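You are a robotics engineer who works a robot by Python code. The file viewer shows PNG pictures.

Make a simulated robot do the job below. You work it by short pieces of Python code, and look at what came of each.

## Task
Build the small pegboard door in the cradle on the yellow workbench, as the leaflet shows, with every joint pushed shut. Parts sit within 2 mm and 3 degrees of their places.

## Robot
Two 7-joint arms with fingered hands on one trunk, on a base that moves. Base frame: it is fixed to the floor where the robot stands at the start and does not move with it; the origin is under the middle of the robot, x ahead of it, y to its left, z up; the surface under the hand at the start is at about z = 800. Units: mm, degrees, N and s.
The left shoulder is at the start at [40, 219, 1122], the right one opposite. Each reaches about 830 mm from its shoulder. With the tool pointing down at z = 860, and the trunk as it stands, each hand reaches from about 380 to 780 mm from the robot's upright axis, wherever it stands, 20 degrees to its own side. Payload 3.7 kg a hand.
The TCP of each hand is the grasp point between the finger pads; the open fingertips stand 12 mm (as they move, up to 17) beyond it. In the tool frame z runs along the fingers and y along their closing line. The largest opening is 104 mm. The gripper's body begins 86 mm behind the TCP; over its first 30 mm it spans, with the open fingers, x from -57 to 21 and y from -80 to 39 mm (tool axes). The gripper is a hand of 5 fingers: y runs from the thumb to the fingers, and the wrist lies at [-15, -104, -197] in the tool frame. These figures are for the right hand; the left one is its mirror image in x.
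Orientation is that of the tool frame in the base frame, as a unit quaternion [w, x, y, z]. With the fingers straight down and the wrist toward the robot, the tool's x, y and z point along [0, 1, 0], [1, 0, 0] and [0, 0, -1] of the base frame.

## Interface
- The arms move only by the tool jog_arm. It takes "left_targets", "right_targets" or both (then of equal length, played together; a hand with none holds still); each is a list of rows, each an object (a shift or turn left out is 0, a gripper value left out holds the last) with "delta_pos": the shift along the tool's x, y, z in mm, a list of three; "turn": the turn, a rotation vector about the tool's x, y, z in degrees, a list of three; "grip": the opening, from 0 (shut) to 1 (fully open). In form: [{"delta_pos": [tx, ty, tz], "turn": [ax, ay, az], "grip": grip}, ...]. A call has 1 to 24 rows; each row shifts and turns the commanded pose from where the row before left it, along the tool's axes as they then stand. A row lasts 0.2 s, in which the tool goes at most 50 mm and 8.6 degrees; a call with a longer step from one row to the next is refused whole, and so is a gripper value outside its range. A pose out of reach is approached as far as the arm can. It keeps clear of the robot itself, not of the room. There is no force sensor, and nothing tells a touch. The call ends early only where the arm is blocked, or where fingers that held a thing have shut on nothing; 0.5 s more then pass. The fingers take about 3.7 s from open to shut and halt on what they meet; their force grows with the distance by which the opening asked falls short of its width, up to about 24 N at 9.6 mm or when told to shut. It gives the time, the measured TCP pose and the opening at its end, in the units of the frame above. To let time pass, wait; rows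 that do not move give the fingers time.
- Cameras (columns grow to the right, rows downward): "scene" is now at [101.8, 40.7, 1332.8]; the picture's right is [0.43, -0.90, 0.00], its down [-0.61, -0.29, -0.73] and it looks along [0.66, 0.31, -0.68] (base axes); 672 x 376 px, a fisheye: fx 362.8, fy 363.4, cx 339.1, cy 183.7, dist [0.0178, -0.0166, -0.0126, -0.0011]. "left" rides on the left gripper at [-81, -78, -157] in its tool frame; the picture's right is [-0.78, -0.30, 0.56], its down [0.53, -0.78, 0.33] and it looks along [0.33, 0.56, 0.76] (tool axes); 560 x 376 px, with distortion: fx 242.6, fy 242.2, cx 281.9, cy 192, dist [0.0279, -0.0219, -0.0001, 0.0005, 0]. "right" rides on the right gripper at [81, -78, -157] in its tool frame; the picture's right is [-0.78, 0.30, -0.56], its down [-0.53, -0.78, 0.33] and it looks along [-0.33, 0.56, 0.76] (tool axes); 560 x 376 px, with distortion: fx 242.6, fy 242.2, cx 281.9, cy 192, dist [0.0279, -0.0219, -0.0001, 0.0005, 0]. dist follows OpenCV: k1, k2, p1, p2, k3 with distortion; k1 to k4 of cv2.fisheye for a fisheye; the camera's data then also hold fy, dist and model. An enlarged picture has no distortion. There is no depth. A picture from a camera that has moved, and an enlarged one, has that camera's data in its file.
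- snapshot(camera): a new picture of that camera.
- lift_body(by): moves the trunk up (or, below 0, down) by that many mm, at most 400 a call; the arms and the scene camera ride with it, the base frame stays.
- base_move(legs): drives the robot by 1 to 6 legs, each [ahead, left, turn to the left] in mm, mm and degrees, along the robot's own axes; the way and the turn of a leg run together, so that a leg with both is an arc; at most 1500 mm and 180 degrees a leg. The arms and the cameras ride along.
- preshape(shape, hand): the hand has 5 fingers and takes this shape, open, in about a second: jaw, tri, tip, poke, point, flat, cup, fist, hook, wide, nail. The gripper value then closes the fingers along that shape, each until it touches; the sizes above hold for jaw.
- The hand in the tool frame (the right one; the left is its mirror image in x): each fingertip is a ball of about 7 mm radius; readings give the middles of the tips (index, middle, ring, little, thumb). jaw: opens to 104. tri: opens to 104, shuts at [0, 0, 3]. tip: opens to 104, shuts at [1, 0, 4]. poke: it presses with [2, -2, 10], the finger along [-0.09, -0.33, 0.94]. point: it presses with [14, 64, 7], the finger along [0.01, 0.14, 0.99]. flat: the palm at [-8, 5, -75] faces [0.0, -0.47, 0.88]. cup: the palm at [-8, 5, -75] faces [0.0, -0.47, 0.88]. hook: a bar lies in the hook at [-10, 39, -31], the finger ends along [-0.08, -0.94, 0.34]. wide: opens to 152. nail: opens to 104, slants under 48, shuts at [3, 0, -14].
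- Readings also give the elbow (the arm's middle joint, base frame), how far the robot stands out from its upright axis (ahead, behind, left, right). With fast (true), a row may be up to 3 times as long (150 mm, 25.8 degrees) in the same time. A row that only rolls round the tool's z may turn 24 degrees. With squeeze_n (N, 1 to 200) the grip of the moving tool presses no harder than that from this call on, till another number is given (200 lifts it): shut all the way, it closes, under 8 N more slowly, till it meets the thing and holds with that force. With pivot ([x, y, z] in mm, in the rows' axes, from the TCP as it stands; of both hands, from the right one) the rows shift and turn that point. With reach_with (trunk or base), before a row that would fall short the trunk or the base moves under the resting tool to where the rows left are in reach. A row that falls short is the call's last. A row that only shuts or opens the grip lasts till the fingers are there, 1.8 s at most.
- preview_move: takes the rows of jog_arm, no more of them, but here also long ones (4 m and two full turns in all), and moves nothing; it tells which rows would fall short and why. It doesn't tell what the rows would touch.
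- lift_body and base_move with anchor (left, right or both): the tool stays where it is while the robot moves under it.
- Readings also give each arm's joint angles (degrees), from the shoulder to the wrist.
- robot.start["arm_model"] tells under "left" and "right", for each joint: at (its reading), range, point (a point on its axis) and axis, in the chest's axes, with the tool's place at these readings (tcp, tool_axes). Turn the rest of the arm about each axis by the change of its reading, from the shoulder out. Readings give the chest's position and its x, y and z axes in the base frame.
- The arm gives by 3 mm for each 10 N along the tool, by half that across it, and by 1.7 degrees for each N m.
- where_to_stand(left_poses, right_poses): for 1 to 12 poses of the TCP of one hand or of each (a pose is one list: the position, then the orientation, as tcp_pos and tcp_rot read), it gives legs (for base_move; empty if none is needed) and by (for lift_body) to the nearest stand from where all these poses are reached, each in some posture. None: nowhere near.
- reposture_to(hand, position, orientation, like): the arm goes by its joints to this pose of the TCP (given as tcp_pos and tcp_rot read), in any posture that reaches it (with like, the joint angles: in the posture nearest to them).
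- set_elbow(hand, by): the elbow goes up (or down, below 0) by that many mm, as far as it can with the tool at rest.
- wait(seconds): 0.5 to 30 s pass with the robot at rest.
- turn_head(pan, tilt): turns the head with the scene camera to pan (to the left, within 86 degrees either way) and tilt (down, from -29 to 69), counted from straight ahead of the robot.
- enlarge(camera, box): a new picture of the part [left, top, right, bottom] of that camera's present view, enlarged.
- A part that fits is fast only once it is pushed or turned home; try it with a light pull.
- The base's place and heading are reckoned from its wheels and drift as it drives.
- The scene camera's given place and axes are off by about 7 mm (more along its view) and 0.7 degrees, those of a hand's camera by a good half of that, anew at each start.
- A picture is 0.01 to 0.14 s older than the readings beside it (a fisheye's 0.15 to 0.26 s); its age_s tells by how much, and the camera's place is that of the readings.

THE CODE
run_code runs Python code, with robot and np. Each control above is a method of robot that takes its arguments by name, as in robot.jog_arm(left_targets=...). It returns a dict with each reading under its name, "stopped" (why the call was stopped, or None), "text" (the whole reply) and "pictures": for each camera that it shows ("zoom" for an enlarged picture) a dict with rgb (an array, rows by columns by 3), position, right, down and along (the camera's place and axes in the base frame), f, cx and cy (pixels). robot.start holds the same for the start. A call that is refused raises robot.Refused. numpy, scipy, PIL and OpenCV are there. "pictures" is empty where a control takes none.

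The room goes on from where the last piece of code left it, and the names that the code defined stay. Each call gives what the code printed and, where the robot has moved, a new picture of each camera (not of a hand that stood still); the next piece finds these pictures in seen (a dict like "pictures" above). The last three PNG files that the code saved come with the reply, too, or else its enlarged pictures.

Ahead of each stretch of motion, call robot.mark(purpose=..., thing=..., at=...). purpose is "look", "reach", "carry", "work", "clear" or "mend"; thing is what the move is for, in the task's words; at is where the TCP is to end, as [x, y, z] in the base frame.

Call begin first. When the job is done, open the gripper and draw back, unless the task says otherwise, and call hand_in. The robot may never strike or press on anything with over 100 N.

Request:
begin()

```text
The code runs in /workdir/runs/start0.
time_s: 0.0
left_tcp_pos: [336.3, 347.8, 1092.1]
left_tcp_rot: [0.0, 0.707, 0.707, 0.0]
left_finger_gap: 103.7
left_shape: jaw
left_fingertips: [[-5.5, 57.7, 2.9], [10.8, 59.1, 4.0], [28.2, 59.8, 0.1], [43.4, 57.7, -19.2], [-0.3, -58.9, 2.3]]
left_joint angles: [4.7, 90.0, 36.9, 130.8, 92.9, -93.5, 40.8]
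left_elbow: [54.2, 535.1, 1133.4]
right_tcp_pos: [424.3, 35.9, 1112.4]
right_tcp_rot: [0.0, 0.707, 0.707, 0.0]
right_finger_gap: 103.6
right_shape: jaw
right_fingertips: [[6.1, 57.8, 3.9], [-10.6, 58.6, 4.4], [-28.1, 58.7, 0.4], [-43.0, 57.4, -18.7], [0.2, -58.3, 2.0]]
right_joint angles: [111.9, 12.2, -76.8, 102.7, -102.5, 102.6, -92.5]
right_elbow: [328.9, -269.6, 1245.1]
trunk travel left (down, up): [-359.0, 112.0]
robot x, y, heading: [-1.1, 4.1, -0.1]
stands out: [501.0, 369.0, 605.0, 322.0]
chest position: [1.7, 2.2, 1121.8]
chest axes: [[1.0, 0.0, -0.001], [0.0, 1.0, -0.0019], [0.001, 0.0019, 1.0]]
head pan, tilt: [25.3, 42.8]
at 0 s; pictures: scene, right, left
```

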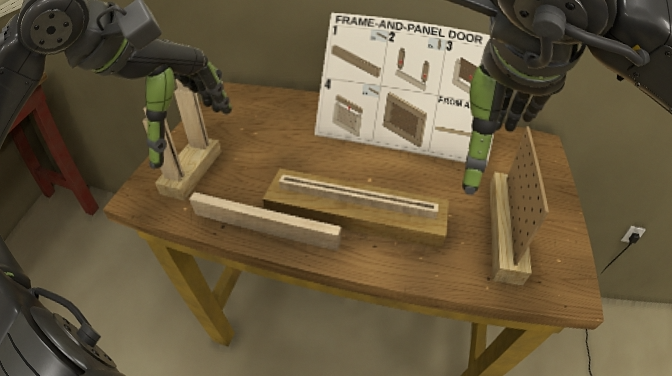

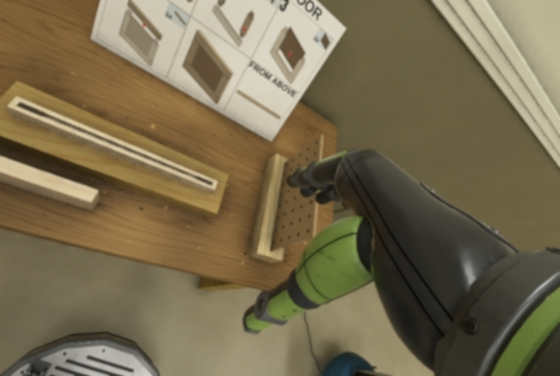

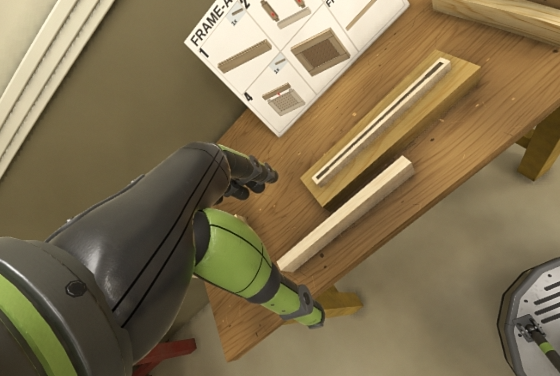

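```python
from PIL import Image
import json
def save(p,name):
    Image.fromarray(p['rgb'].astype(np.uint8)).save(name)
print(robot.start.keys())
print(robot.start['arm_model'])
r=robot.enlarge(camera='scene',box=[305,0,505,170]); z1=r['pictures']['zoom']; print(r['text']); print({k:v for k,v in z1.items() if k!='rgb'}, z1['rgb'].shape)
save(z1,'z1.png')
r=robot.enlarge(camera='right',box=[80,0,360,150]); z2=r['pictures']['zoom']; save(z2,'z2.png')
r=robot.enlarge(camera='left',box=[175,0,415,145]); z3=r['pictures']['zoom']; save(z3,'z3.png')
for c in ['scene','left','right']:
    print({k:v for k,v in robot.start['pictures'][c].items() if k!='rgb'})
```

```text
dict_keys(['stopped', 'text', 'time_s', 'left_tcp_pos', 'left_tcp_rot', 'left_finger_gap', 'left_shape', 'left_fingertips', 'left_joint angles', 'left_elbow', 'right_tcp_pos', 'right_tcp_rot', 'right_finger_gap', 'right_shape', 'right_fingertips', 'right_joint angles', 'right_elbow', 'trunk travel left (down, up)', 'robot x, y, heading', 'stands out', 'chest position', 'chest axes', 'head pan, tilt', 'pictures', 'arm_model'])
{'left': {'at': [4.68, 89.98, 36.88, 130.79, 92.93, -93.48, 40.82], 'range': [[-66.0, 170.0], [-23.0, 147.0], [-147.0, 147.0], [2.0, 144.0], [-164.0, 164.0], [-115.0, 115.0], [-172.0, 172.0]], 'point': [[38.9, 148.5, 0.9], [38.9, 217.0, 1.0], [38.9, 312.2, 1.2], [53.8, 534.2, 14.8], [116.6, 488.0, 70.5], [229.3, 357.8, 170.5], [262.5, 357.9, 126.6]], 'axis': [[0.0, -1.0, -0.0019], [0.9966, -0.0002, 0.0825], [0.0, -1.0, -0.0016], [0.6641, 0.0012, -0.7476], [-0.5661, 0.6541, -0.5018], [-0.5218, -0.7555, -0.3962], [-0.6027, -0.0022, 0.7979]], 'slides': [False, False, False, False, False, False, False], 'tcp': [334.0, 343.4, -26.7], 'tool_axes': [[0.0003, 1.0, 0.0029], [1.0, -0.0003, 0.0012], [0.0012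, 0.0029, -1.0]]}, 'right': {'at': [111.94, 12.16, -76.81, 102.71, -102.5, 102.59, -92.49], 'range': [[-66.0, 170.0], [-23.0, 147.0], [-147.0, 147.0], [2.0, 144.0], [-164.0, 164.0], [-115.0, 115.0], [-172.0, 172.0]], 'point': [[38.9, -152.7, 0.3], [38.9, -221.3, 0.2], [125.1, -241.4, 35.0], [328.5, -269.3, 122.0], [337.5, -177.9, 149.4], [318.1, 16.1, 189.7], [351.3, 16.2, 145.9]], 'axis': [[0.0, -1.0, -0.0019], [0.3746, 0.0018, -0.9272], [0.9064, -0.2113, 0.3658], [-0.4092, -0.2247, 0.8843], [-0.0974, 0.9744, 0.2025], [-0.7972, 0.0455, -0.6021], [0.6028, 0.0024, -0.7979]], 'slides': [False, False, False, False, False, False, False], 'tcp': [422.8, 31.7, -7.3], 'tool_axes': [[0.0001, 1.0, 0.0031], [1.0, -0.0001, 0.0012], [0.0012, 0.0031, -1.0]]}}
2.88 times; it has an f, cx and cy of its own
{'position': array([ 101.8,   40.7, 1332.8]), 'right': array([ 0.4281, -0.9037,  0.0013]), 'down': array([-0.6144, -0.2921, -0.7329]), 'along': array([ 0.6627,  0.313 , -0.6803]), 'f': 1043.1, 'cx': 107.0, 'cy': 667.9, 'age_s': 0.23} (672, 672, 3)
{'position': array([ 101.8,   40.7, 1332.8]), 'right': array([ 0.4281, -0.9037,  0.0013]), 'down': array([-0.6144, -0.2921, -0.7329]), 'along': array([ 0.6627,  0.313 , -0.6803]), 'f': 362.8, 'cx': 339.1, 'cy': 183.7, 'fy': 363.4, 'dist': array([ 0.0178, -0.0166, -0.0126, -0.0011]), 'model': 'fisheye', 'age_s': 0.23}
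{'position': array([ 257.3,  266.9, 1250. ]), 'right': array([-0.2963, -0.777 , -0.5555]), 'down': array([-0.7773,  0.5341, -0.3325]), 'along': array([ 0.555 ,  0.3332, -0.7622]), 'f': 242.6, 'cx': 281.9, 'cy': 192.0, 'fy': 242.2, 'dist': array([ 0.0279, -0.0219, -0.0001,  0.0005,  0.    ]), 'model': 'radial', 'age_s': 0.122}
{'position': array([ 348.8,  118.2, 1271.7]), 'right': array([ 0.2968, -0.7758,  0.5568]), 'down': array([-0.7771, -0.5351, -0.3314]), 'along': array([ 0.555 , -0.3343, -0.7617]), 'f': 242.6, 'cx': 281.9, 'cy': 192.0, 'fy': 242.2, 'dist': array([ 0.0279, -0.0219, -0.0001,  0.0005,  0.    ]), 'model': 'radial', 'age_s': 0.122}
at 0 s; pictures: z1.png, z2.png, z3.png
```

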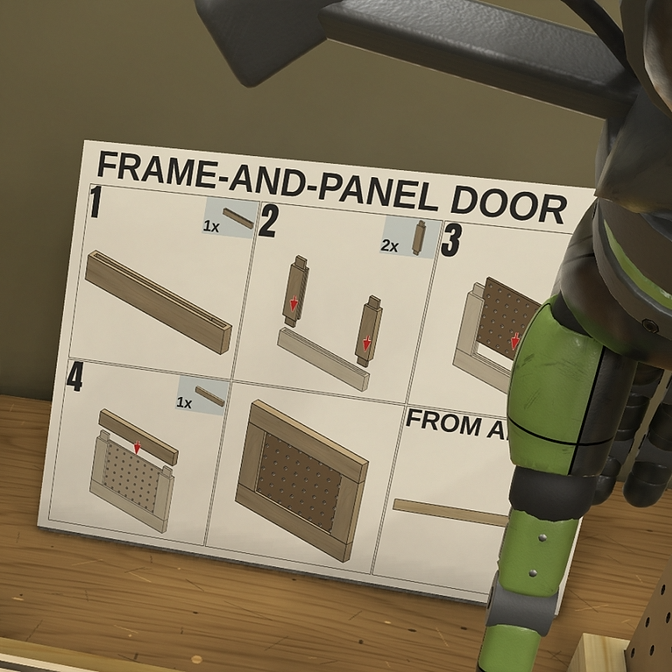

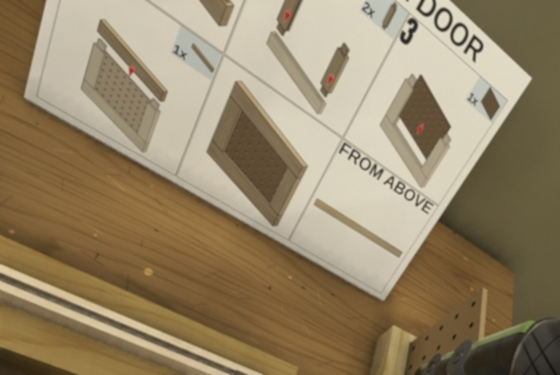

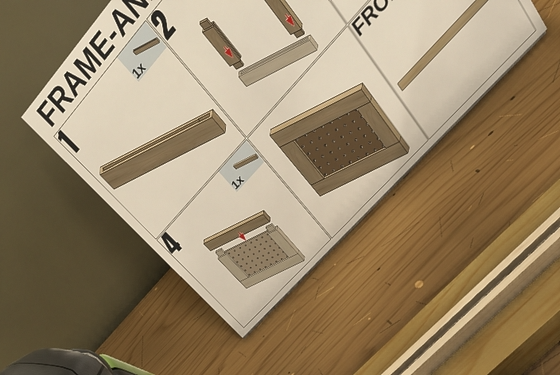

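```python
def zoom(cam,box,name):
    r=robot.enlarge(camera=cam,box=list(box)); z=r['pictures']['zoom']; save(z,name); return z
a=zoom('scene',[322,22,386,86],'a.png')
b=zoom('scene',[378,30,442,94],'b.png')
c=zoom('scene',[315,78,379,142],'c.png')
```

```text
at 0 s; pictures: a.png, b.png, c.png
```

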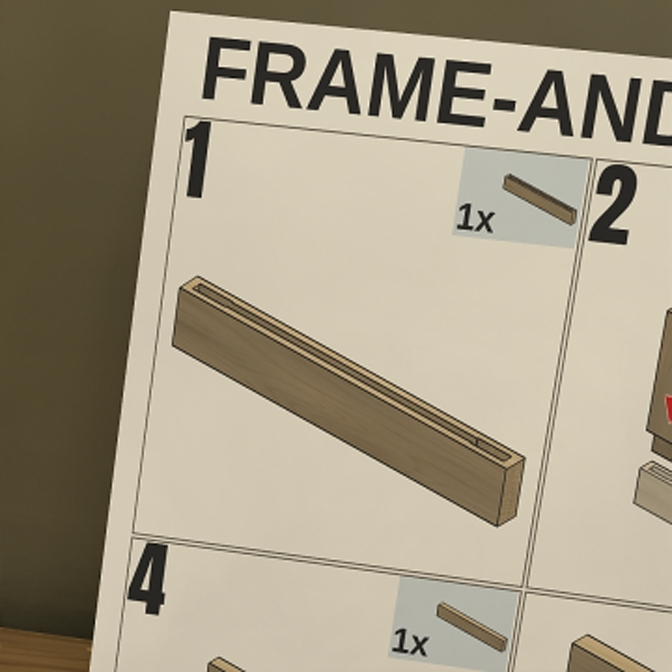

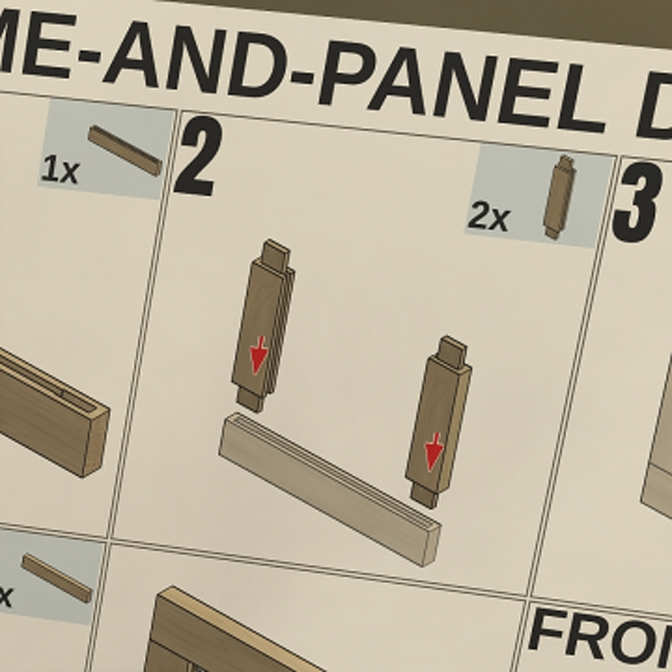

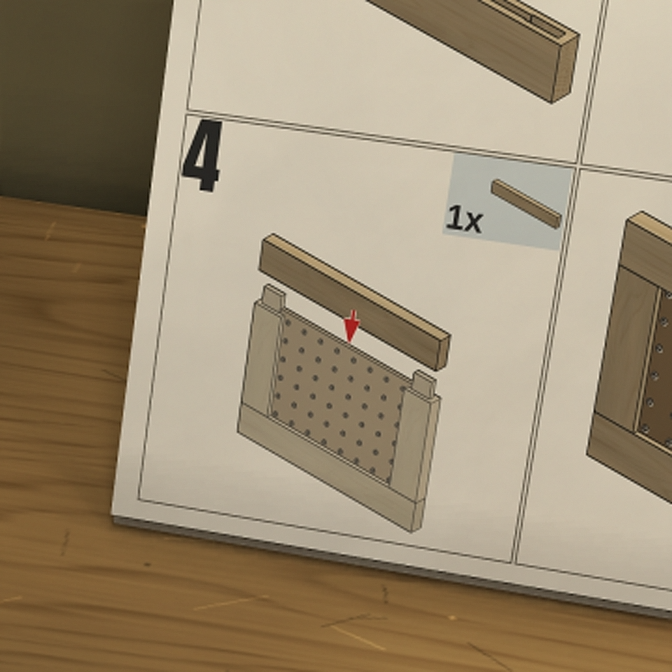

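```python
s_st=zoom('scene',[125,75,255,205],'a.png')
s_cr=zoom('scene',[255,150,355,250],'b.png')
s_pn=zoom('scene',[440,120,610,290],'c.png')
```

```text
at 0 s; pictures: a.png, b.png, c.png
```

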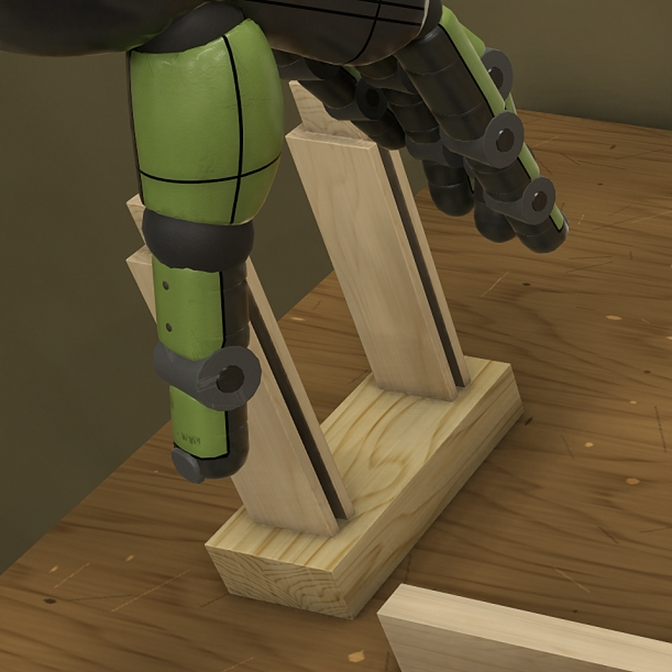

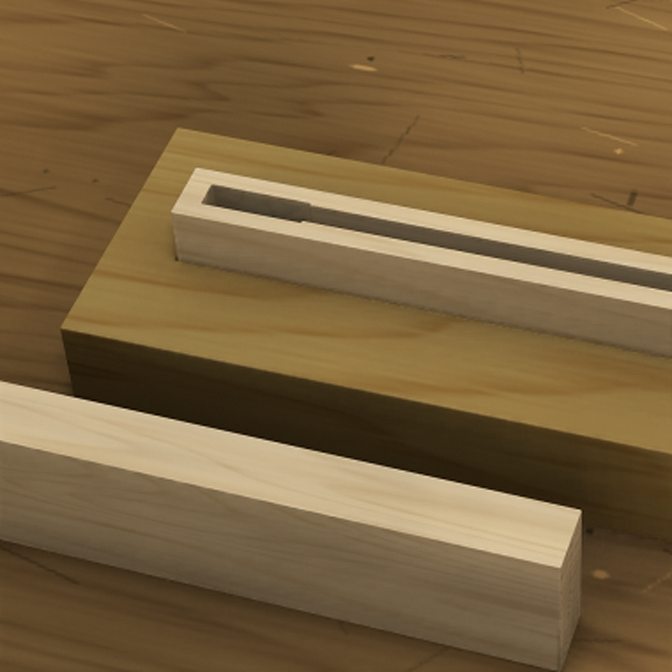

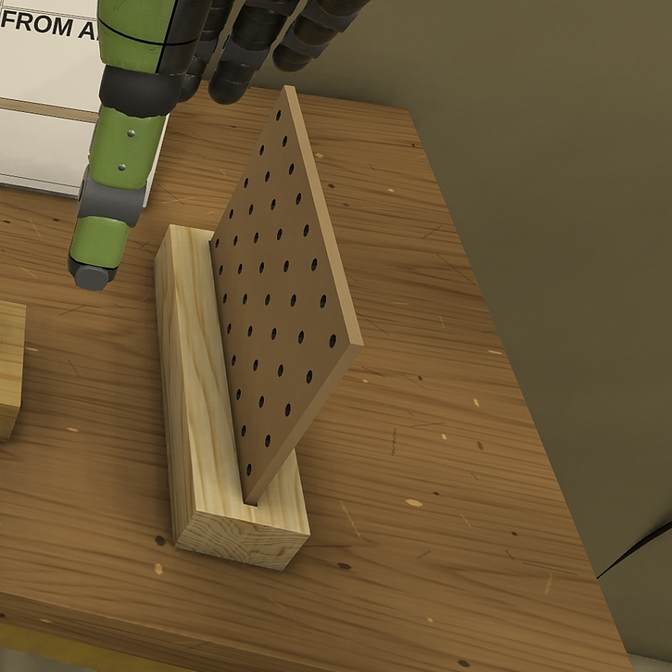

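```python
s_cr2=zoom('scene',[375,165,460,250],'a.png')
s_tr=zoom('scene',[180,140,350,310],'b.png')
l_cr=zoom('left',[260,40,560,280],'c.png')
```

```text
at 0 s; pictures: a.png, b.png, c.png
```

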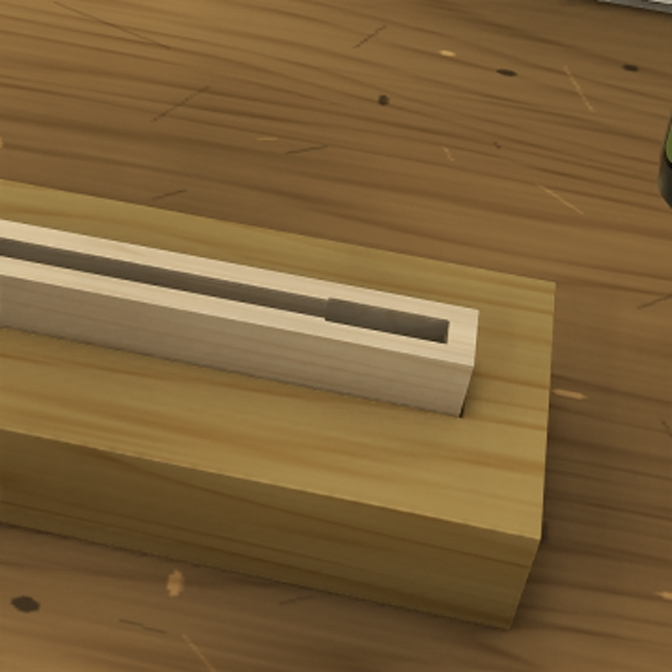

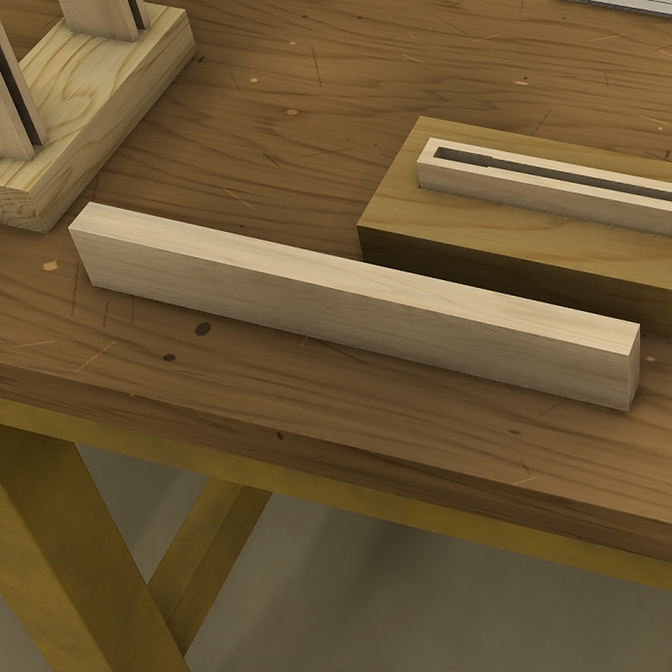

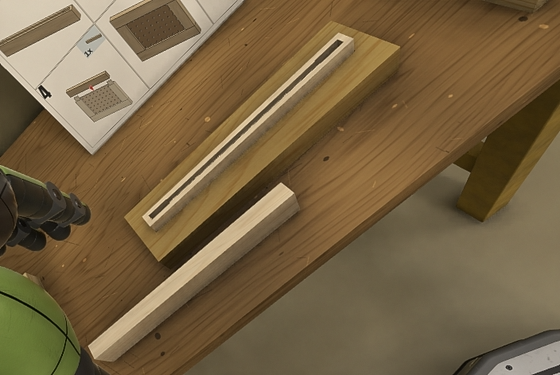

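```python
import cv2
from scipy.spatial.transform import Rotation as Rot
from scipy.optimize import least_squares
np.set_printoptions(precision=2,suppress=True,linewidth=150)
def camR(p): 
    M=np.array([p['right'],p['down'],p['along']]).T
    u,s,vt=np.linalg.svd(M); return u@vt
def nrm(p,uv):
    uv=np.array(uv,float).reshape(-1,1,2)
    K=np.array([[p['f'],0,p['cx']],[0,p.get('fy',p['f']),p['cy']],[0,0,1]])
    if p.get('model')=='fisheye': n=cv2.fisheye.undistortPoints(uv,K,np.array(p['dist']))
    elif p.get('model')=='radial': n=cv2.undistortPoints(uv,K,np.array(p['dist']))
    else: n=(uv-[p['cx'],p['cy']])/p['f']
    return n.reshape(-1,2)
def ray(p,uv):
    n=nrm(p,uv)[0]; d=camR(p)@np.array([n[0],n[1],1.]); return np.array(p['position']),d/np.linalg.norm(d)
def onz(p,uv,z):
    o,d=ray(p,uv); return o+d*(z-o[2])/d[2]
def tri(*obs):
    A=np.zeros((3,3));b=np.zeros(3);R=[]
    for p,uv in obs:
        o,d=ray(p,uv);M=np.eye(3)-np.outer(d,d);A+=M;b+=M@o;R.append((o,M))
    X=np.linalg.solve(A,b); return X,np.array([np.linalg.norm(M@(X-o)) for o,M in R])
def proj(p,X):
    X=np.array(X,float).reshape(-1,3); c=(X-p['position'])@camR(p)
    K=np.array([[p['f'],0,p['cx']],[0,p.get('fy',p['f']),p['cy']],[0,0,1]])
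    if p.get('model')=='fisheye': return cv2.fisheye.projectPoints(c.reshape(-1,1,3),np.zeros(3),np.zeros(3),K,np.array(p['dist']))[0].reshape(-1,2)
    if p.get('model')=='radial': return cv2.projectPoints(c,np.zeros(3),np.zeros(3),K,np.array(p['dist']))[0].reshape(-1,2)
    return c[:,:2]/c[:,2:]*p['f']+[p['cx'],p['cy']]
l1=zoom('left',[285,150,378,212],'a.png')
l2=zoom('left',[400,42,493,104],'b.png')
r1=zoom('right',[0,72,93,134],'c1.png')
r2=zoom('right',[160,160,253,222],'c2.png')
Image.fromarray(np.vstack([r1['rgb'],r2['rgb']]).astype(np.uint8)).save('c.png')
print(tri((s_cr,(171,212)),(l_cr,(151,226))))
print(tri((s_cr2,(474,366)),(l_cr,(354,38))))
```

```text
(array([503.82, 357.44, 872.7 ]), array([2.27, 2.27]))
(array([574.94,  65.  , 853.08]), array([1.73, 1.73]))
at 0 s; pictures: c1.png, c2.png, c.png
```

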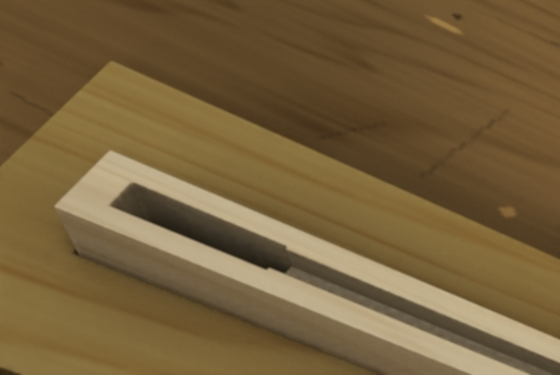

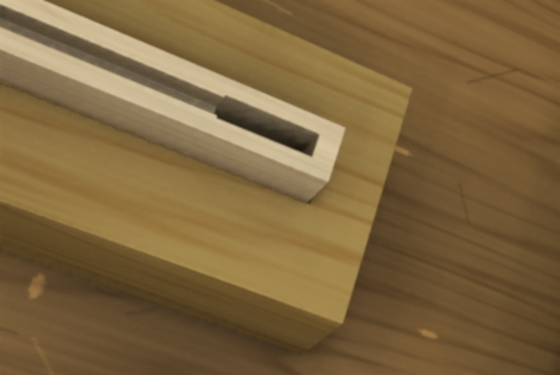

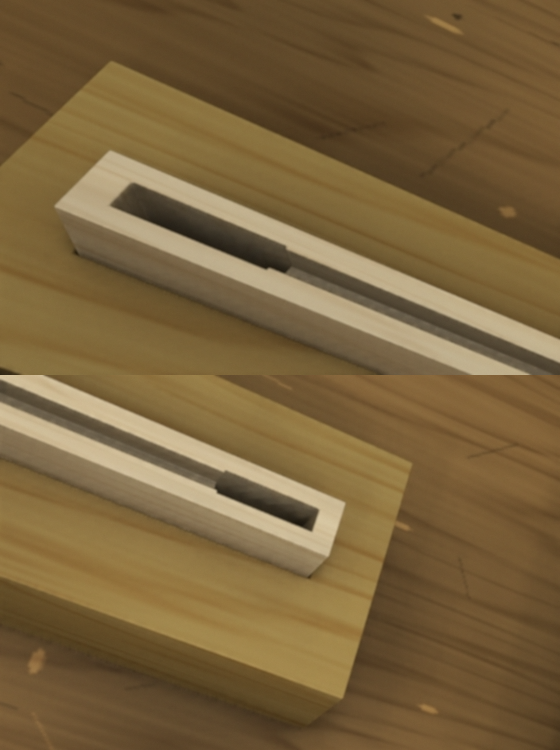

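```python
save(l1,'a.png');save(l2,'b.png')
r_pn=zoom('right',[200,125,415,270],'c.png')
```

```text
at 0 s; pictures: a.png, b.png, c.png
```

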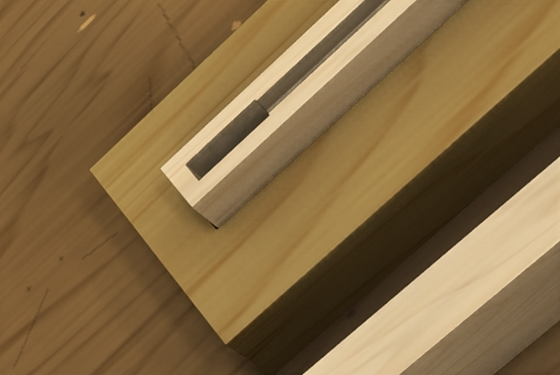

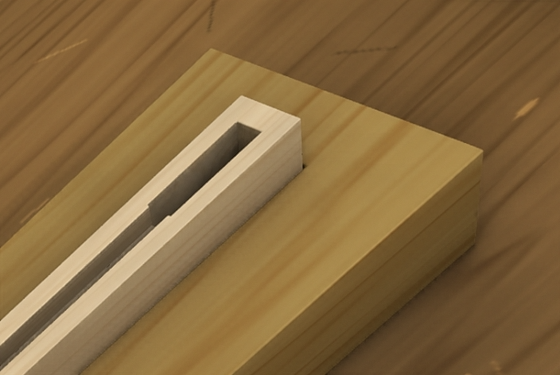

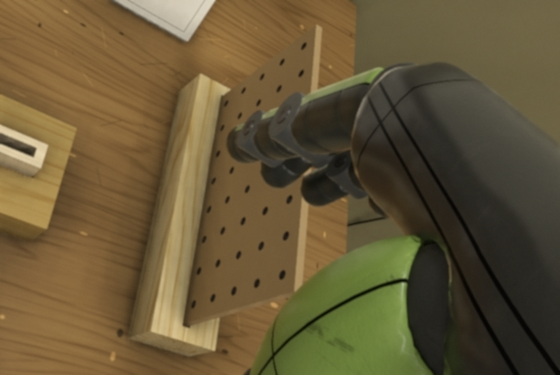

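```python
for p in [s_st,s_cr,s_pn,s_cr2,s_tr,z1]: p['cam']='scene'
for p in [l1,l2,l_cr,z3]: p['cam']='left'
for p in [r1,r2,r_pn,z2]: p['cam']='right'
def zoom(cam,box,name=None):
    r=robot.enlarge(camera=cam,box=[int(round(x)) for x in box]); z=r['pictures']['zoom']; z['cam']=cam
    if name: save(z,name)
    return z
OBS={
'LN':[(s_cr,(171,212)),(l1,(192,206)),(r1,(56,207))],
'LF':[(s_cr,(196,168)),(l1,(161,168)),(r1,(110,151))],
'RN':[(s_cr2,(474,366)),(l2,(300,119)),(r2,(329,181))],
'RF':[(s_cr2,(479,311)),(l2,(242,96)),(r2,(345,128))],
'mLon':[(s_cr,(201,204)),(l1,(198,180)),(r1,(110,205))],
'mLof':[(s_cr,(211,185)),(l1,(186,163)),(r1,(133,182))],
'mLin':[(s_cr,(302,222)),(l1,(269,115)),(r1,(267,268))],
'mLif':[(s_cr,(310,202)),(l1,(255,99)),(r1,(286,245))],
'mRon':[(s_cr2,(446,343)),(l2,(262,131)),(r2,(312,156))],
'mRof':[(s_cr2,(449,320)),(l2,(237,121)),(r2,(319,134))],
'mRin':[(s_cr2,(324,320)),(l2,(172,216)),(r2,(216,117))],
'mRif':[(s_cr2,(329,297)),(l2,(148,205)),(r2,(225,95))],
'cLF':[(s_cr,(177,128)),(l1,(90,170)),(r1,(111,61))],
'cLN':[(s_cr,(61,329)),(l1,(225,344))],
'cRF':[(s_cr2,(555,283)),(l2,(211,48)),(r2,(412,89))],
'cRN':[(s_cr2,(540,539)),(l2,(483,151)),(r2,(343,323))],
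'lfBL':[(z1,(38,525)),(z3,(243,336)),(z2,(24,97))],
'lfTL':[(z1,(85,140)),(z3,(22,117))],
'pTF':[(s_pn,(285,85)),(r_pn,(315,25))],
'hLF':[(s_pn,(170,224)),(r_pn,(200,73))],
'hLN':[(s_pn,(196,512)),(r_pn,(152,332))],
}
for k,v in OBS.items(): print(k,*tri(*v))
```

```text
LN [507.32 358.43 866.22] [3.89 3.1  4.85]
LF [525.85 361.8  866.85] [4.07 3.25 4.76]
RN [570.36  65.94 856.07] [3.22 2.22 2.76]
RF [589.37  69.73 856.47] [3.63 2.26 2.91]
mLon [514.61 353.12 865.55] [3.79 3.07 4.67]
mLof [521.97 353.99 866.6 ] [3.84 3.   4.67]
mLin [520.92 323.81 864.87] [3.82 3.26 4.17]
mLif [528.13 325.01 866.12] [3.9  3.25 4.32]
mRon [573.83  74.35 857.41] [3.26 2.18 2.66]
mRof [582.02  75.88 857.38] [3.5  2.29 2.91]
mRin [567.02 104.72 858.55] [3.24 2.3  2.55]
mRif [575.5  106.08 858.31] [3.57 2.52 2.92]
cLF [554.73 389.08 849.29] [4.63 3.69 5.12]
cLN [468.   374.1  851.31] [1.87 1.87]
cRF [627.99  54.69 837.58] [3.99 2.45 3.4 ]
cRN [540.26  37.52 835.97] [2.5  1.95 2.36]
lfBL [722.35 401.04 823.52] [6.69 4.79 5.68]
lfTL [ 927.96  451.68 1060.93] [6.6 6.6]
pTF [750.12 -53.97 974.17] [6.01 6.01]
hLF [747.8  -21.75 847.78] [4.61 4.61]
hLN [507.97 -71.44 837.87] [0.76 0.76]
at 0 s; pictures: none, as the robot has not moved
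```

```python
CAL={c:np.zeros(6) for c in ['scene','left','right']}
def cor(p,cal=None):
    c=(cal or CAL)[p['cam']]; R=camR(p); q=dict(p)
    q['position']=np.array(p['position'])+R@c[:3]
    R2=R@Rot.from_rotvec(np.radians(c[3:])).as_matrix()
    q['right'],q['down'],q['along']=R2.T
    return q
def T(*obs): return tri(*[(cor(p),uv) for p,uv in obs])
def Z(p,uv,z): return onz(cor(p),uv,z)
def P(p,X): return proj(cor(p),X)
LEVEL=[['LN','LF','RN','RF','mLon','mLof','mLin','mLif','mRon','mRof','mRin','mRif'],['cLF','cLN','cRF','cRN'],['hLF','hLN']]
VERT=[]
KNOWN=[]  # (pic, uv, X, sigma_mm)
def BA(verbose=True):
    names=list(OBS); cams=['scene','left','right']
    X0=np.array([T(*OBS[k])[0] for k in names])
    pre=[(i,p['cam'],np.array(p['position']),camR(p),np.append(nrm(p,uv)[0],1)) for i,k in enumerate(names) for p,uv in OBS[k]]
    prek=[(np.array(X),s,p['cam'],np.array(p['position']),camR(p),np.append(nrm(p,uv)[0],1)) for p,uv,X,s in KNOWN]
    def res(x):
        cal={c:x[6*i:6*i+6] for i,c in enumerate(cams)}; X=x[18:].reshape(-1,3); r=[]
        Rc={c:Rot.from_rotvec(np.radians(cal[c][3:])).as_matrix() for c in cams}
        for i,c,o,R,n in pre:
            d=R@Rc[c]@n; d/=np.linalg.norm(d); v=X[i]-o-R@cal[c][:3]
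            r+=list(np.cross(d,v)/np.linalg.norm(v)/0.0006)
        for Xk,s,c,o,R,n in prek:
            d=R@Rc[c]@n; d/=np.linalg.norm(d); v=Xk-o-R@cal[c][:3]
            r+=list(np.cross(d,v)/s)
        for g in LEVEL:
            z=np.array([X[names.index(k)][2] for k in g]); r+=list((z-z.mean())/0.15)
        for a,b in VERT: r+=list((X[names.index(a)]-X[names.index(b)])[:2]/0.3)
        for c in cams:
            s=1 if c=='scene' else 0.55
            r+=list(cal[c][:3]/(np.array([4,4,6])*s))+list(cal[c][3:]/(0.45*s))
        return np.array(r)
    x0=np.concatenate([CAL[c] for c in cams]+[X0.ravel()])
    s=least_squares(res,x0)
    for i,c in enumerate(cams): CAL[c]=s.x[6*i:6*i+6]
    PT=dict(zip(names,s.x[18:].reshape(-1,3)))
    sd=np.sqrt(np.diag(np.linalg.inv(s.jac.T@s.jac)))
    print('cost',s.cost,len(s.fun)); 
    for i,c in enumerate(cams): print(c,CAL[c],sd[6*i:6*i+6])
    if verbose:
        for i,k in enumerate(names): print(k,PT[k],T(*OBS[k])[1],sd[18+3*i:21+3*i])
    return PT
PT=BA()
```

```text
cost 17.33345816348475 210
scene [ 4.15  0.66  5.31 -0.74 -0.41 -0.55] [2.15 2.45 3.6  0.16 0.19 0.14]
left [-0.9   0.66 -0.26 -0.2   0.07  0.18] [1.75 1.86 2.19 0.19 0.15 0.15]
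right [ 0.01  0.39 -1.14  0.2   0.15  0.36] [1.84 1.66 2.29 0.17 0.18 0.16]
LN [517.29 367.67 844.69] [0.11 0.07 0.17] [4.52 3.6  7.27]
LF [537.02 371.54 844.71] [0.04 0.02 0.02] [4.81 3.66 7.27]
RN [575.89  64.42 844.68] [0.06 0.09 0.11] [5.36 2.71 7.27]
RF [595.54  68.31 844.69] [0.16 0.01 0.15] [5.66 2.69 7.27]
mLon [524.54 361.87 844.68] [0.1  0.14 0.05] [4.62 3.52 7.27]
mLof [532.85 363.19 844.71] [0.33 0.22 0.13] [4.75 3.55 7.27]
mLin [530.6  331.04 844.69] [0.28 0.24 0.21] [4.7  3.11 7.27]
mLif [538.89 332.72 844.72] [0.08 0.2  0.12] [4.82 3.14 7.27]
mRon [580.34  72.79 844.71] [0.04 0.05 0.08] [5.42 2.63 7.27]
mRof [588.66  74.4  844.71] [0.15 0.12 0.19] [5.55 2.62 7.27]
mRin [574.15 103.72 844.72] [0.03 0.2  0.23] [5.32 2.32 7.27]
mRif [582.64 105.18 844.71] [0.19 0.08 0.13] [5.45 2.31 7.27]
cLF [568.43 401.17 824.36] [0.16 0.17 0.13] [5.37 4.17 7.68]
cLN [477.97 383.48 824.35] [0.03 0.03] [4.03 3.85 7.68]
cRF [635.68  52.81 824.37] [0.06 0.19 0.25] [6.38 2.94 7.68]
cRN [545.11  35.32 824.36] [0.05 0.05 0.06] [4.96 3.07 7.68]
lfBL [745.96 415.11 795.41] [0.4  0.35 0.25] [8.68 4.76 8.76]
lfTL [ 902.17  445.28 1059.38] [0.07 0.07] [11.27  5.08  4.62]
pTF [758.04 -55.13 965.64] [0.42 0.42] [8.48 4.49 5.63]
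hLF [767.75 -25.4  826.37] [0.14 0.14] [8.66 4.15 7.66]
hLN [513.1  -75.01 826.38] [0.64 0.64] [4.52 4.6  7.66]
at 0 s; pictures: none, as the robot has not moved
```

```python
zt=796
def vert(p,uv,xy):
    o,d=ray(cor(p),uv); t=np.dot(np.array(xy[:2])-o[:2],d[:2])/np.dot(d[:2],d[:2]); return o+t*d
print('cradle bottom',vert(s_cr2,(510,628),PT['cRN']))
b=Z(s_st,(353,619),zt);print('holder bottom',b,vert(s_st,(333,571),b))
zh=vert(s_st,(333,571),b)[2]
for n,uv in dict(hNL=(204,544),hNR=(333,571),hFR=(511,363),aNL=(249,520),aNR=(334,536),aFR=(355,514),bNL=(378,388),bNR=(454,401),bFR=(470,383)).items(): print(n,Z(s_st,uv,zh))
print('b shoulder',vert(s_st,(373,142),Z(s_st,(454,401),zh)),vert(s_st,(285,135),Z(s_st,(378,388),zh)))
print('a shoulder',vert(s_st,(126,259),Z(s_st,(249,520),zh)))
print('top rail')
b=Z(s_tr,(628,411),zt);t=vert(s_tr,(630,354),b);print(b,t)
for uv in [(630,354),(640,323),(68,228),(90,202)]: print(Z(s_tr,uv,t[2]))
print(T((s_tr,(630,354)),(l_cr,(295,194))),T((s_tr,(640,323)),(l_cr,(281,182))))
print('panel')
b=Z(s_pn,(245,503),826.4);print(b,Z(s_pn,(256,505),826.4),Z(s_pn,(212,241),826.4));t=vert(s_pn,(350,344),b);print(t)
for uv in [(350,344),(363,346),(285,85),(294,86)]: print(Z(s_pn,uv,t[2]))
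print('table corners')
S0=dict(robot.start['pictures']['scene'],cam='scene');L0=dict(robot.start['pictures']['left'],cam='left');R0=dict(robot.start['pictures']['right'],cam='right')
for uv in [(104,209),(603,322),(558,135)]: print(Z(S0,uv,zt))
s_a=zoom('scene',[150,140,225,205],'a.png')
s_b=zoom('scene',[135,75,205,145],'b.png')
s_c=zoom('scene',[490,195,570,290],'c.png')
```

```text
cradle bottom [545.1   35.17 786.87]
holder bottom [416.27 555.85 796.  ] [416.78 555.55 829.13]
hNL [403.05 626.07 829.13]
hNR [416.78 555.55 829.13]
hFR [585.98 589.3  829.13]
aNL [425.48 619.83 829.13]
aNR [435.42 573.3  829.13]
aFR [452.13 575.79 829.13]
bNL [535.47 639.71 829.13]
bNR [544.99 594.26 829.13]
bFR [561.4  597.4  829.13]
b shoulder [546.47 593.08 983.58] [535.84 639.44 981.3 ]
a shoulder [426.57 619.23 980.32]
top rail
[451.57 206.72 796.  ] [451.96 205.93 841.54]
[451.96 205.93 841.54]
[471.14 209.91 841.54]
[397.17 504.71 841.54]
[416.82 508.03 841.54]
(array([457.  , 209.16, 832.84]), array([1., 1.])) (array([477.36, 212.83, 833.24]), array([0.01, 0.01]))
panel
[531.43 -99.2  826.4 ] [ 532.83 -105.08  826.4 ] [761.34 -56.21 826.4 ]
[531.56 -98.8  965.48]
[531.56 -98.8  965.48]
[ 532.93 -104.51  965.48]
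[759.28 -55.57 965.48]
[760.63 -60.89 965.48]
table corners
[298.4  725.89 796.  ]
[ 493.99 -313.    796.  ]
[1076.9  -200.47  796.  ]
at 0 s; pictures: a.png, b.png, c.png
```

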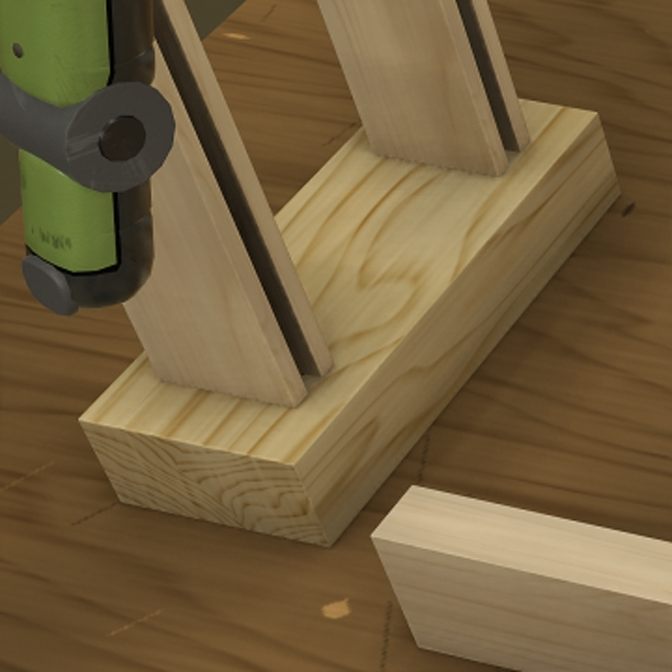

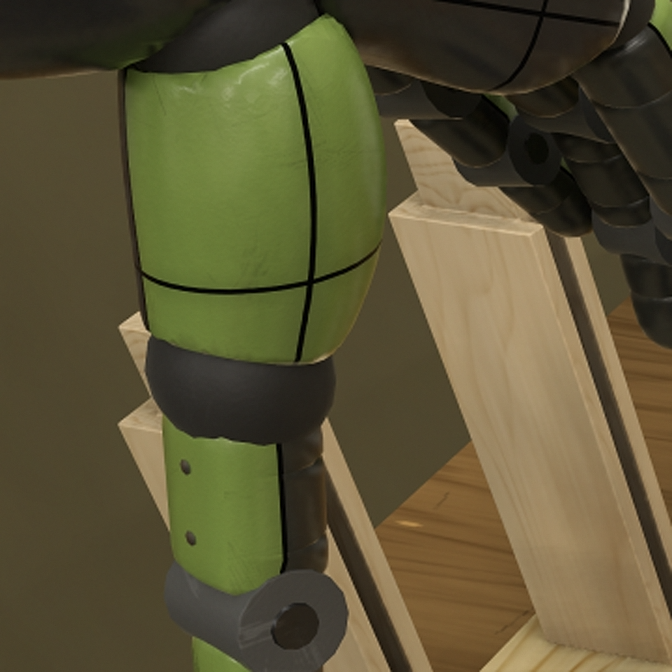

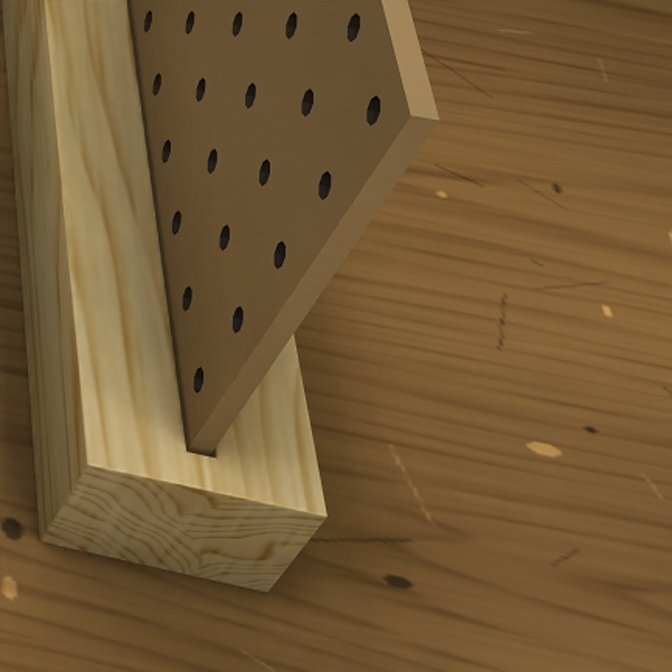

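```python
AM=robot.start['arm_model']
def fk(h,q,full=False):
    m=AM[h]; R=np.eye(3); t=np.zeros(3); pts=[]
    for i in range(7):
        a=np.array(m['axis'][i]);a=a/np.linalg.norm(a);p=np.array(m['point'][i]); pts.append(R@p+t)
        Ri=Rot.from_rotvec(a*np.radians(q[i]-m['at'][i])).as_matrix()
        t=t+R@(p-Ri@p); R=R@Ri
    out=(R@np.array(m['tcp'])+t, R@np.array(m['tool_axes']).T)
    return out+(np.array(pts),) if full else out
YAW=10.93
U=np.array([np.cos(np.radians(YAW)),np.sin(np.radians(YAW)),0]);V=np.array([-U[1],U[0],0]);W=np.array([0,0,1.])
RD=np.array([[0,1,0],[1,0,0],[0,0,-1.]]).T
def ori(yaw,tilt=0,pitch=0):
    # tilt about tool y (+ : z leans to tool +x), pitch about tool x
    return Rot.from_euler('z',yaw,degrees=True).as_matrix()@RD@Rot.from_euler('y',tilt,degrees=True).as_matrix()@Rot.from_euler('x',pitch,degrees=True).as_matrix()
def ik(h,p,R,q0,base=(0,0,0,1122),w=0.3):
    Rb=Rot.from_euler('z',base[2],degrees=True).as_matrix(); pc=Rb.T@(np.array(p)-[base[0],base[1],base[3]]); Rc=Rb.T@R
    rg=np.array(AM[h]['range']); mid=rg.mean(1); hw=(rg[:,1]-rg[:,0])/2
    def f(q):
        pp,RR=fk(h,q); return np.concatenate([pp-pc,np.degrees(Rot.from_matrix(RR@Rc.T).as_rotvec())*4,w*((q-mid)/hw)**3*3])
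    s=least_squares(f,np.clip(q0,rg[:,0]+.1,rg[:,1]-.1),bounds=(rg[:,0],rg[:,1]),max_nfev=60)
    return s.x,np.linalg.norm(s.fun[:6])
qL=np.array(robot.start['left_joint angles']);qR=np.array(robot.start['right_joint angles'])
A=np.array([444,605,955.]);B=np.array([555,626,955.]);ML=np.array([532,347,980.]);MR=np.array([581,89,980.])
for base in [(0,0,0,1122),(100,20,0,1122),(100,20,0,1220),(90,120,11,1200)]:
  for tilt in [0,25,45]:
    q,e=ik('left',A,ori(YAW,tilt),qL,base); out=[(q.round(),round(e,1))]
    for s in np.linspace(0,1,7)[1:]:
        q,e=ik('left',A*(1-s)+MR*s+[0,0,50*(s<1)],ori(YAW-180*s,tilt),q,base)
    print(base,tilt,out,q.round(),round(e,1))
```

```text
(0, 0, 0, 1122) 0 [(array([  1.,  84.,  12.,  82.,  81., -65.,   2.]), np.float64(0.0))] [ 102.   -6. -145.   15.  164. -115. -150.] 39.2
(0, 0, 0, 1122) 25 [(array([ 18.,  88., -13.,  97.,  55., -67.,  15.]), np.float64(0.0))] [  97.    1. -128.   11.  164. -115. -161.] 17.1
(0, 0, 0, 1122) 45 [(array([ 33.,  82., -31., 104.,  31., -77.,  18.]), np.float64(0.0))] [  92.    6. -113.    9.  163. -115. -170.] 6.8
(100, 20, 0, 1122) 0 [(array([-25.,  63.,  57., 102.,  70., -85.,  -1.]), np.float64(0.0))] [  98.   10.  -96.   51.  130. -113. -121.] 0.0
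(100, 20, 0, 1122) 25 [(array([-23.,  63.,  48., 117.,  45., -88.,   1.]), np.float64(0.0))] [  89.   24.  -79.   65.  129. -103. -128.] 0.0
(100, 20, 0, 1122) 45 [(array([-22.,  63.,  37., 125.,  23., -90.,   2.]), np.float64(0.0))] [  75.   30.  -61.   71.  127.  -99. -137.] 0.0
(100, 20, 0, 1220) 0 [(array([-22.,  53.,  47., 101.,  62., -76.,  -7.]), np.float64(0.0))] [  88.   10.  -96.   51.  122. -106. -125.] 0.0
(100, 20, 0, 1220) 25 [(array([-27.,  54.,  39., 115.,  35., -74.,   2.]), np.float64(0.0))] [  78.   24.  -79.   64.  121.  -98. -135.] 0.0
(100, 20, 0, 1220) 45 [(array([-22.,  50.,  26., 121.,   8., -79.,   2.]), np.float64(0.0))] [  65.   29.  -61.   68.  120.  -96. -146.] 0.0
(90, 120, 11, 1200) 0 [(array([  4.,  81.,  -7., 114.,  63., -58.,  30.]), np.float64(0.0))] [  88.  -23.  -90.   20.  115. -110. -132.] 30.5
(90, 120, 11, 1200) 25 [(array([ 30.,  73., -35., 123.,  35., -80.,  35.]), np.float64(0.0))] [  83.  -17.  -76.   22.  114. -106. -145.] 0.0
(90, 120, 11, 1200) 45 [(array([ 27.,  59., -36., 125.,   9., -98.,  23.]), np.float64(0.0))] [  74.   -4.  -66.   41.  117.  -97. -150.] 0.0
at 0 s; pictures: none, as the robot has not moved
```

```python
def uv(X): X=np.array(X);return np.array([X@U,X@V,X[2]])
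def XYZ(u,v,z): return u*U+v*V+z*W
print('leg',uv(Z(S0,(222,345),0)), uv(Z(L0,(520,172),0)))
for z in [150,250,350]: print(z,[Z(R0,p,z).round() for p in [(2,370),(50,340),(100,333),(140,348),(160,372)]],[Z(L0,p,z).round() for p in [(558,256),(515,285),(497,315),(503,360)]])
zoom('left',[400,230,560,376],'a.png');zoom('right',[0,240,200,376],'b.png');zoom('scene',[100,200,620,376],'c.png')
TR=np.array([437,362,818.]);TRp=np.array([556,218,1030.]);PN=np.array([646,-80,945.]);PNp=np.array([556,218,1150.])
for base in [(120,0,0,1200),(140,0,0,1200),(130,30,-10,1200),(140,-30,0,1200)]:
  print(base)
  for tilt in [0,15]:
    q,e=ik('left',A,ori(YAW,tilt),qL,base); out=[(q.round(),round(e,1))]
    for s in np.linspace(0,1,7)[1:]:
        q,e=ik('left',A*(1-s)+MR*s+[0,0,50*(s<1)],ori(YAW-180*s,tilt),q,base)
    print(tilt,out,q.round(),round(e,1),fk('left',q,True)[2][3].round())
  for n,p in dict(B=B,ML=ML,TR=TR,TRp=TRp).items(): q,e=ik('left',p,ori(YAW),qL,base);print(n,q.round(),round(e,1))
  for n,p,y in [('PN',PN,YAW+90),('PNp',PNp,YAW),('PNd',PNp-[0,0,160],YAW)]: q,e=ik('right',p,ori(y),qR,base);print(n,q.round(),round(e,1))
```

```text
leg [465.71 578.63   0.  ] [ 528.33 -292.51    0.  ]
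150 [array([ 94., 246., 150.]), array([202., 183., 150.]), array([260.,  68., 150.]), array([256., -74., 150.]), array([ 209., -177.,  150.])] [array([260., -35., 150.]), array([233., 111., 150.]), array([176., 207., 150.]), array([ 65., 267., 150.])]
250 [array([117., 235., 250.]), array([215., 177., 250.]), array([268.,  72., 250.]), array([264., -57., 250.]), array([ 221., -150.,  250.])] [array([260.,  -7., 250.]), array([235., 125., 250.]), array([183., 212., 250.]), array([ 83., 267., 250.])]
350 [array([140., 223., 350.]), array([228., 171., 350.]), array([276.,  77., 350.]), array([272., -39., 350.]), array([ 233., -124.,  350.])] [array([260.,  20., 350.]), array([237., 140., 350.]), array([191., 218., 350.]), array([100., 267., 350.])]
(120, 0, 0, 1200)
0 [(array([-24.,  53.,  54.,  99.,  65., -79., -11.]), np.float64(0.0))] [  91.   17.  -97.   63.  125. -105. -121.] 0.0 [348. 289.   3.]
15 [(array([-24.,  51.,  50., 109.,  49., -80.,  -9.]), np.float64(0.0))] [  85.   25.  -87.   70.  124. -100. -127.] 0.0 [333. 335. -22.]
B [ -4.  75.  14.  78.  77. -60.  -5.] 0.0
ML [ 25.  80. -26. 130.  52. -74.  57.] 0.0
TR [-30.  35.  17. 131.  25. -68.  24.] 0.0
TRp [-44. 131.  41. 130.  65. -61.  96.] 0.0
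PN [ 108.   18. -147.   71. -164.  -50. -114.] 56.2
PNp [ 120.  -17.  -94.   70.  -95.   79. -101.] 0.0
PNd [  98.  -18. -100.   77. -118.   77.  -90.] 0.0
(140, 0, 0, 1200)
0 [(array([-26.,  51.,  58., 101.,  65., -81., -13.]), np.float64(0.0))] [  91.   20.  -96.   70.  126. -102. -117.] 0.0 [344. 305.   4.]
15 [(array([-25.,  48.,  54., 112.,  49., -81., -12.]), np.float64(0.0))] [  85.   28.  -86.   77.  124.  -98. -123.] 0.0 [327. 350. -24.]
B [-10.  70.  26.  81.  72. -65.  -7.] 0.0
ML [ 12.  86. -16. 133.  53. -70.  61.] 0.0
TR [-33.  28.  21. 134.  25. -69.  17.] 0.0
TRp [-42. 130.  40. 135.  64. -63.  98.] 0.0
PN [ 110.   20. -147.   78. -164.  -45. -114.] 57.2
PNp [122. -17. -94.  74. -94.  80. -98.] 0.0
PNd [  99.  -18. -100.   81. -117.   79.  -86.] 0.0
(130, 30, -10, 1200)
0 [(array([-33.,  39.,  74., 108.,  63., -87., -14.]), np.float64(0.0))] [  90.   30.  -94.   77.  125.  -99. -110.] 0.0 [323. 360.  -1.]
15 [(array([-31.,  36.,  69., 118.,  47., -87., -15.]), np.float64(0.0))] [  82.   39.  -83.   84.  124.  -94. -117.] 0.0 [297. 400. -30.]
B [-22.  55.  55.  91.  60. -78.  -9.] 0.0
ML [-27.  68.  32. 140.  48. -86.  55.] 0.0
TR [-38.  13.  31. 139.  22. -70.  11.] 0.0
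TRp [-34. 124.  33. 140.  64. -68. 104.] 0.0
PN [ 107.    8. -147.   63. -164.  -56. -113.] 48.1
PNp [ 122.  -22.  -92.   71.  -93.   76. -104.] 0.0
PNd [  97.  -23.  -98.   78. -119.   76.  -94.] 0.0
(140, -30, 0, 1200)
0 [(array([-25.,  53.,  58.,  94.,  67., -80., -18.]), np.float64(0.0))] [  92.   24.  -98.   72.  126. -103. -119.] 0.0 [337. 328.   8.]
15 [(array([-24.,  49.,  55., 105.,  51., -79., -16.]), np.float64(0.0))] [  85.   32.  -87.   78.  125.  -99. -126.] 0.0 [317. 370. -20.]
B [ -6.  73.  21.  73.  77. -63. -13.] 0.0
ML [-16.  78.  17. 130.  54. -73.  50.] 0.0
TR [-32.  26.  27. 130.  31. -69.   9.] 0.0
TRp [-37. 125.  34. 134.  64. -60.  92.] 0.0
PN [ 111.   16. -147.   78. -164.  -43. -111.] 46.9
PNp [ 118.  -23.  -90.   65.  -98.   83. -101.] 0.5
PNd [  92.  -23.  -95.   72. -123.   83.  -92.] 0.0
at 0 s; pictures: a.png, b.png, c.png
```

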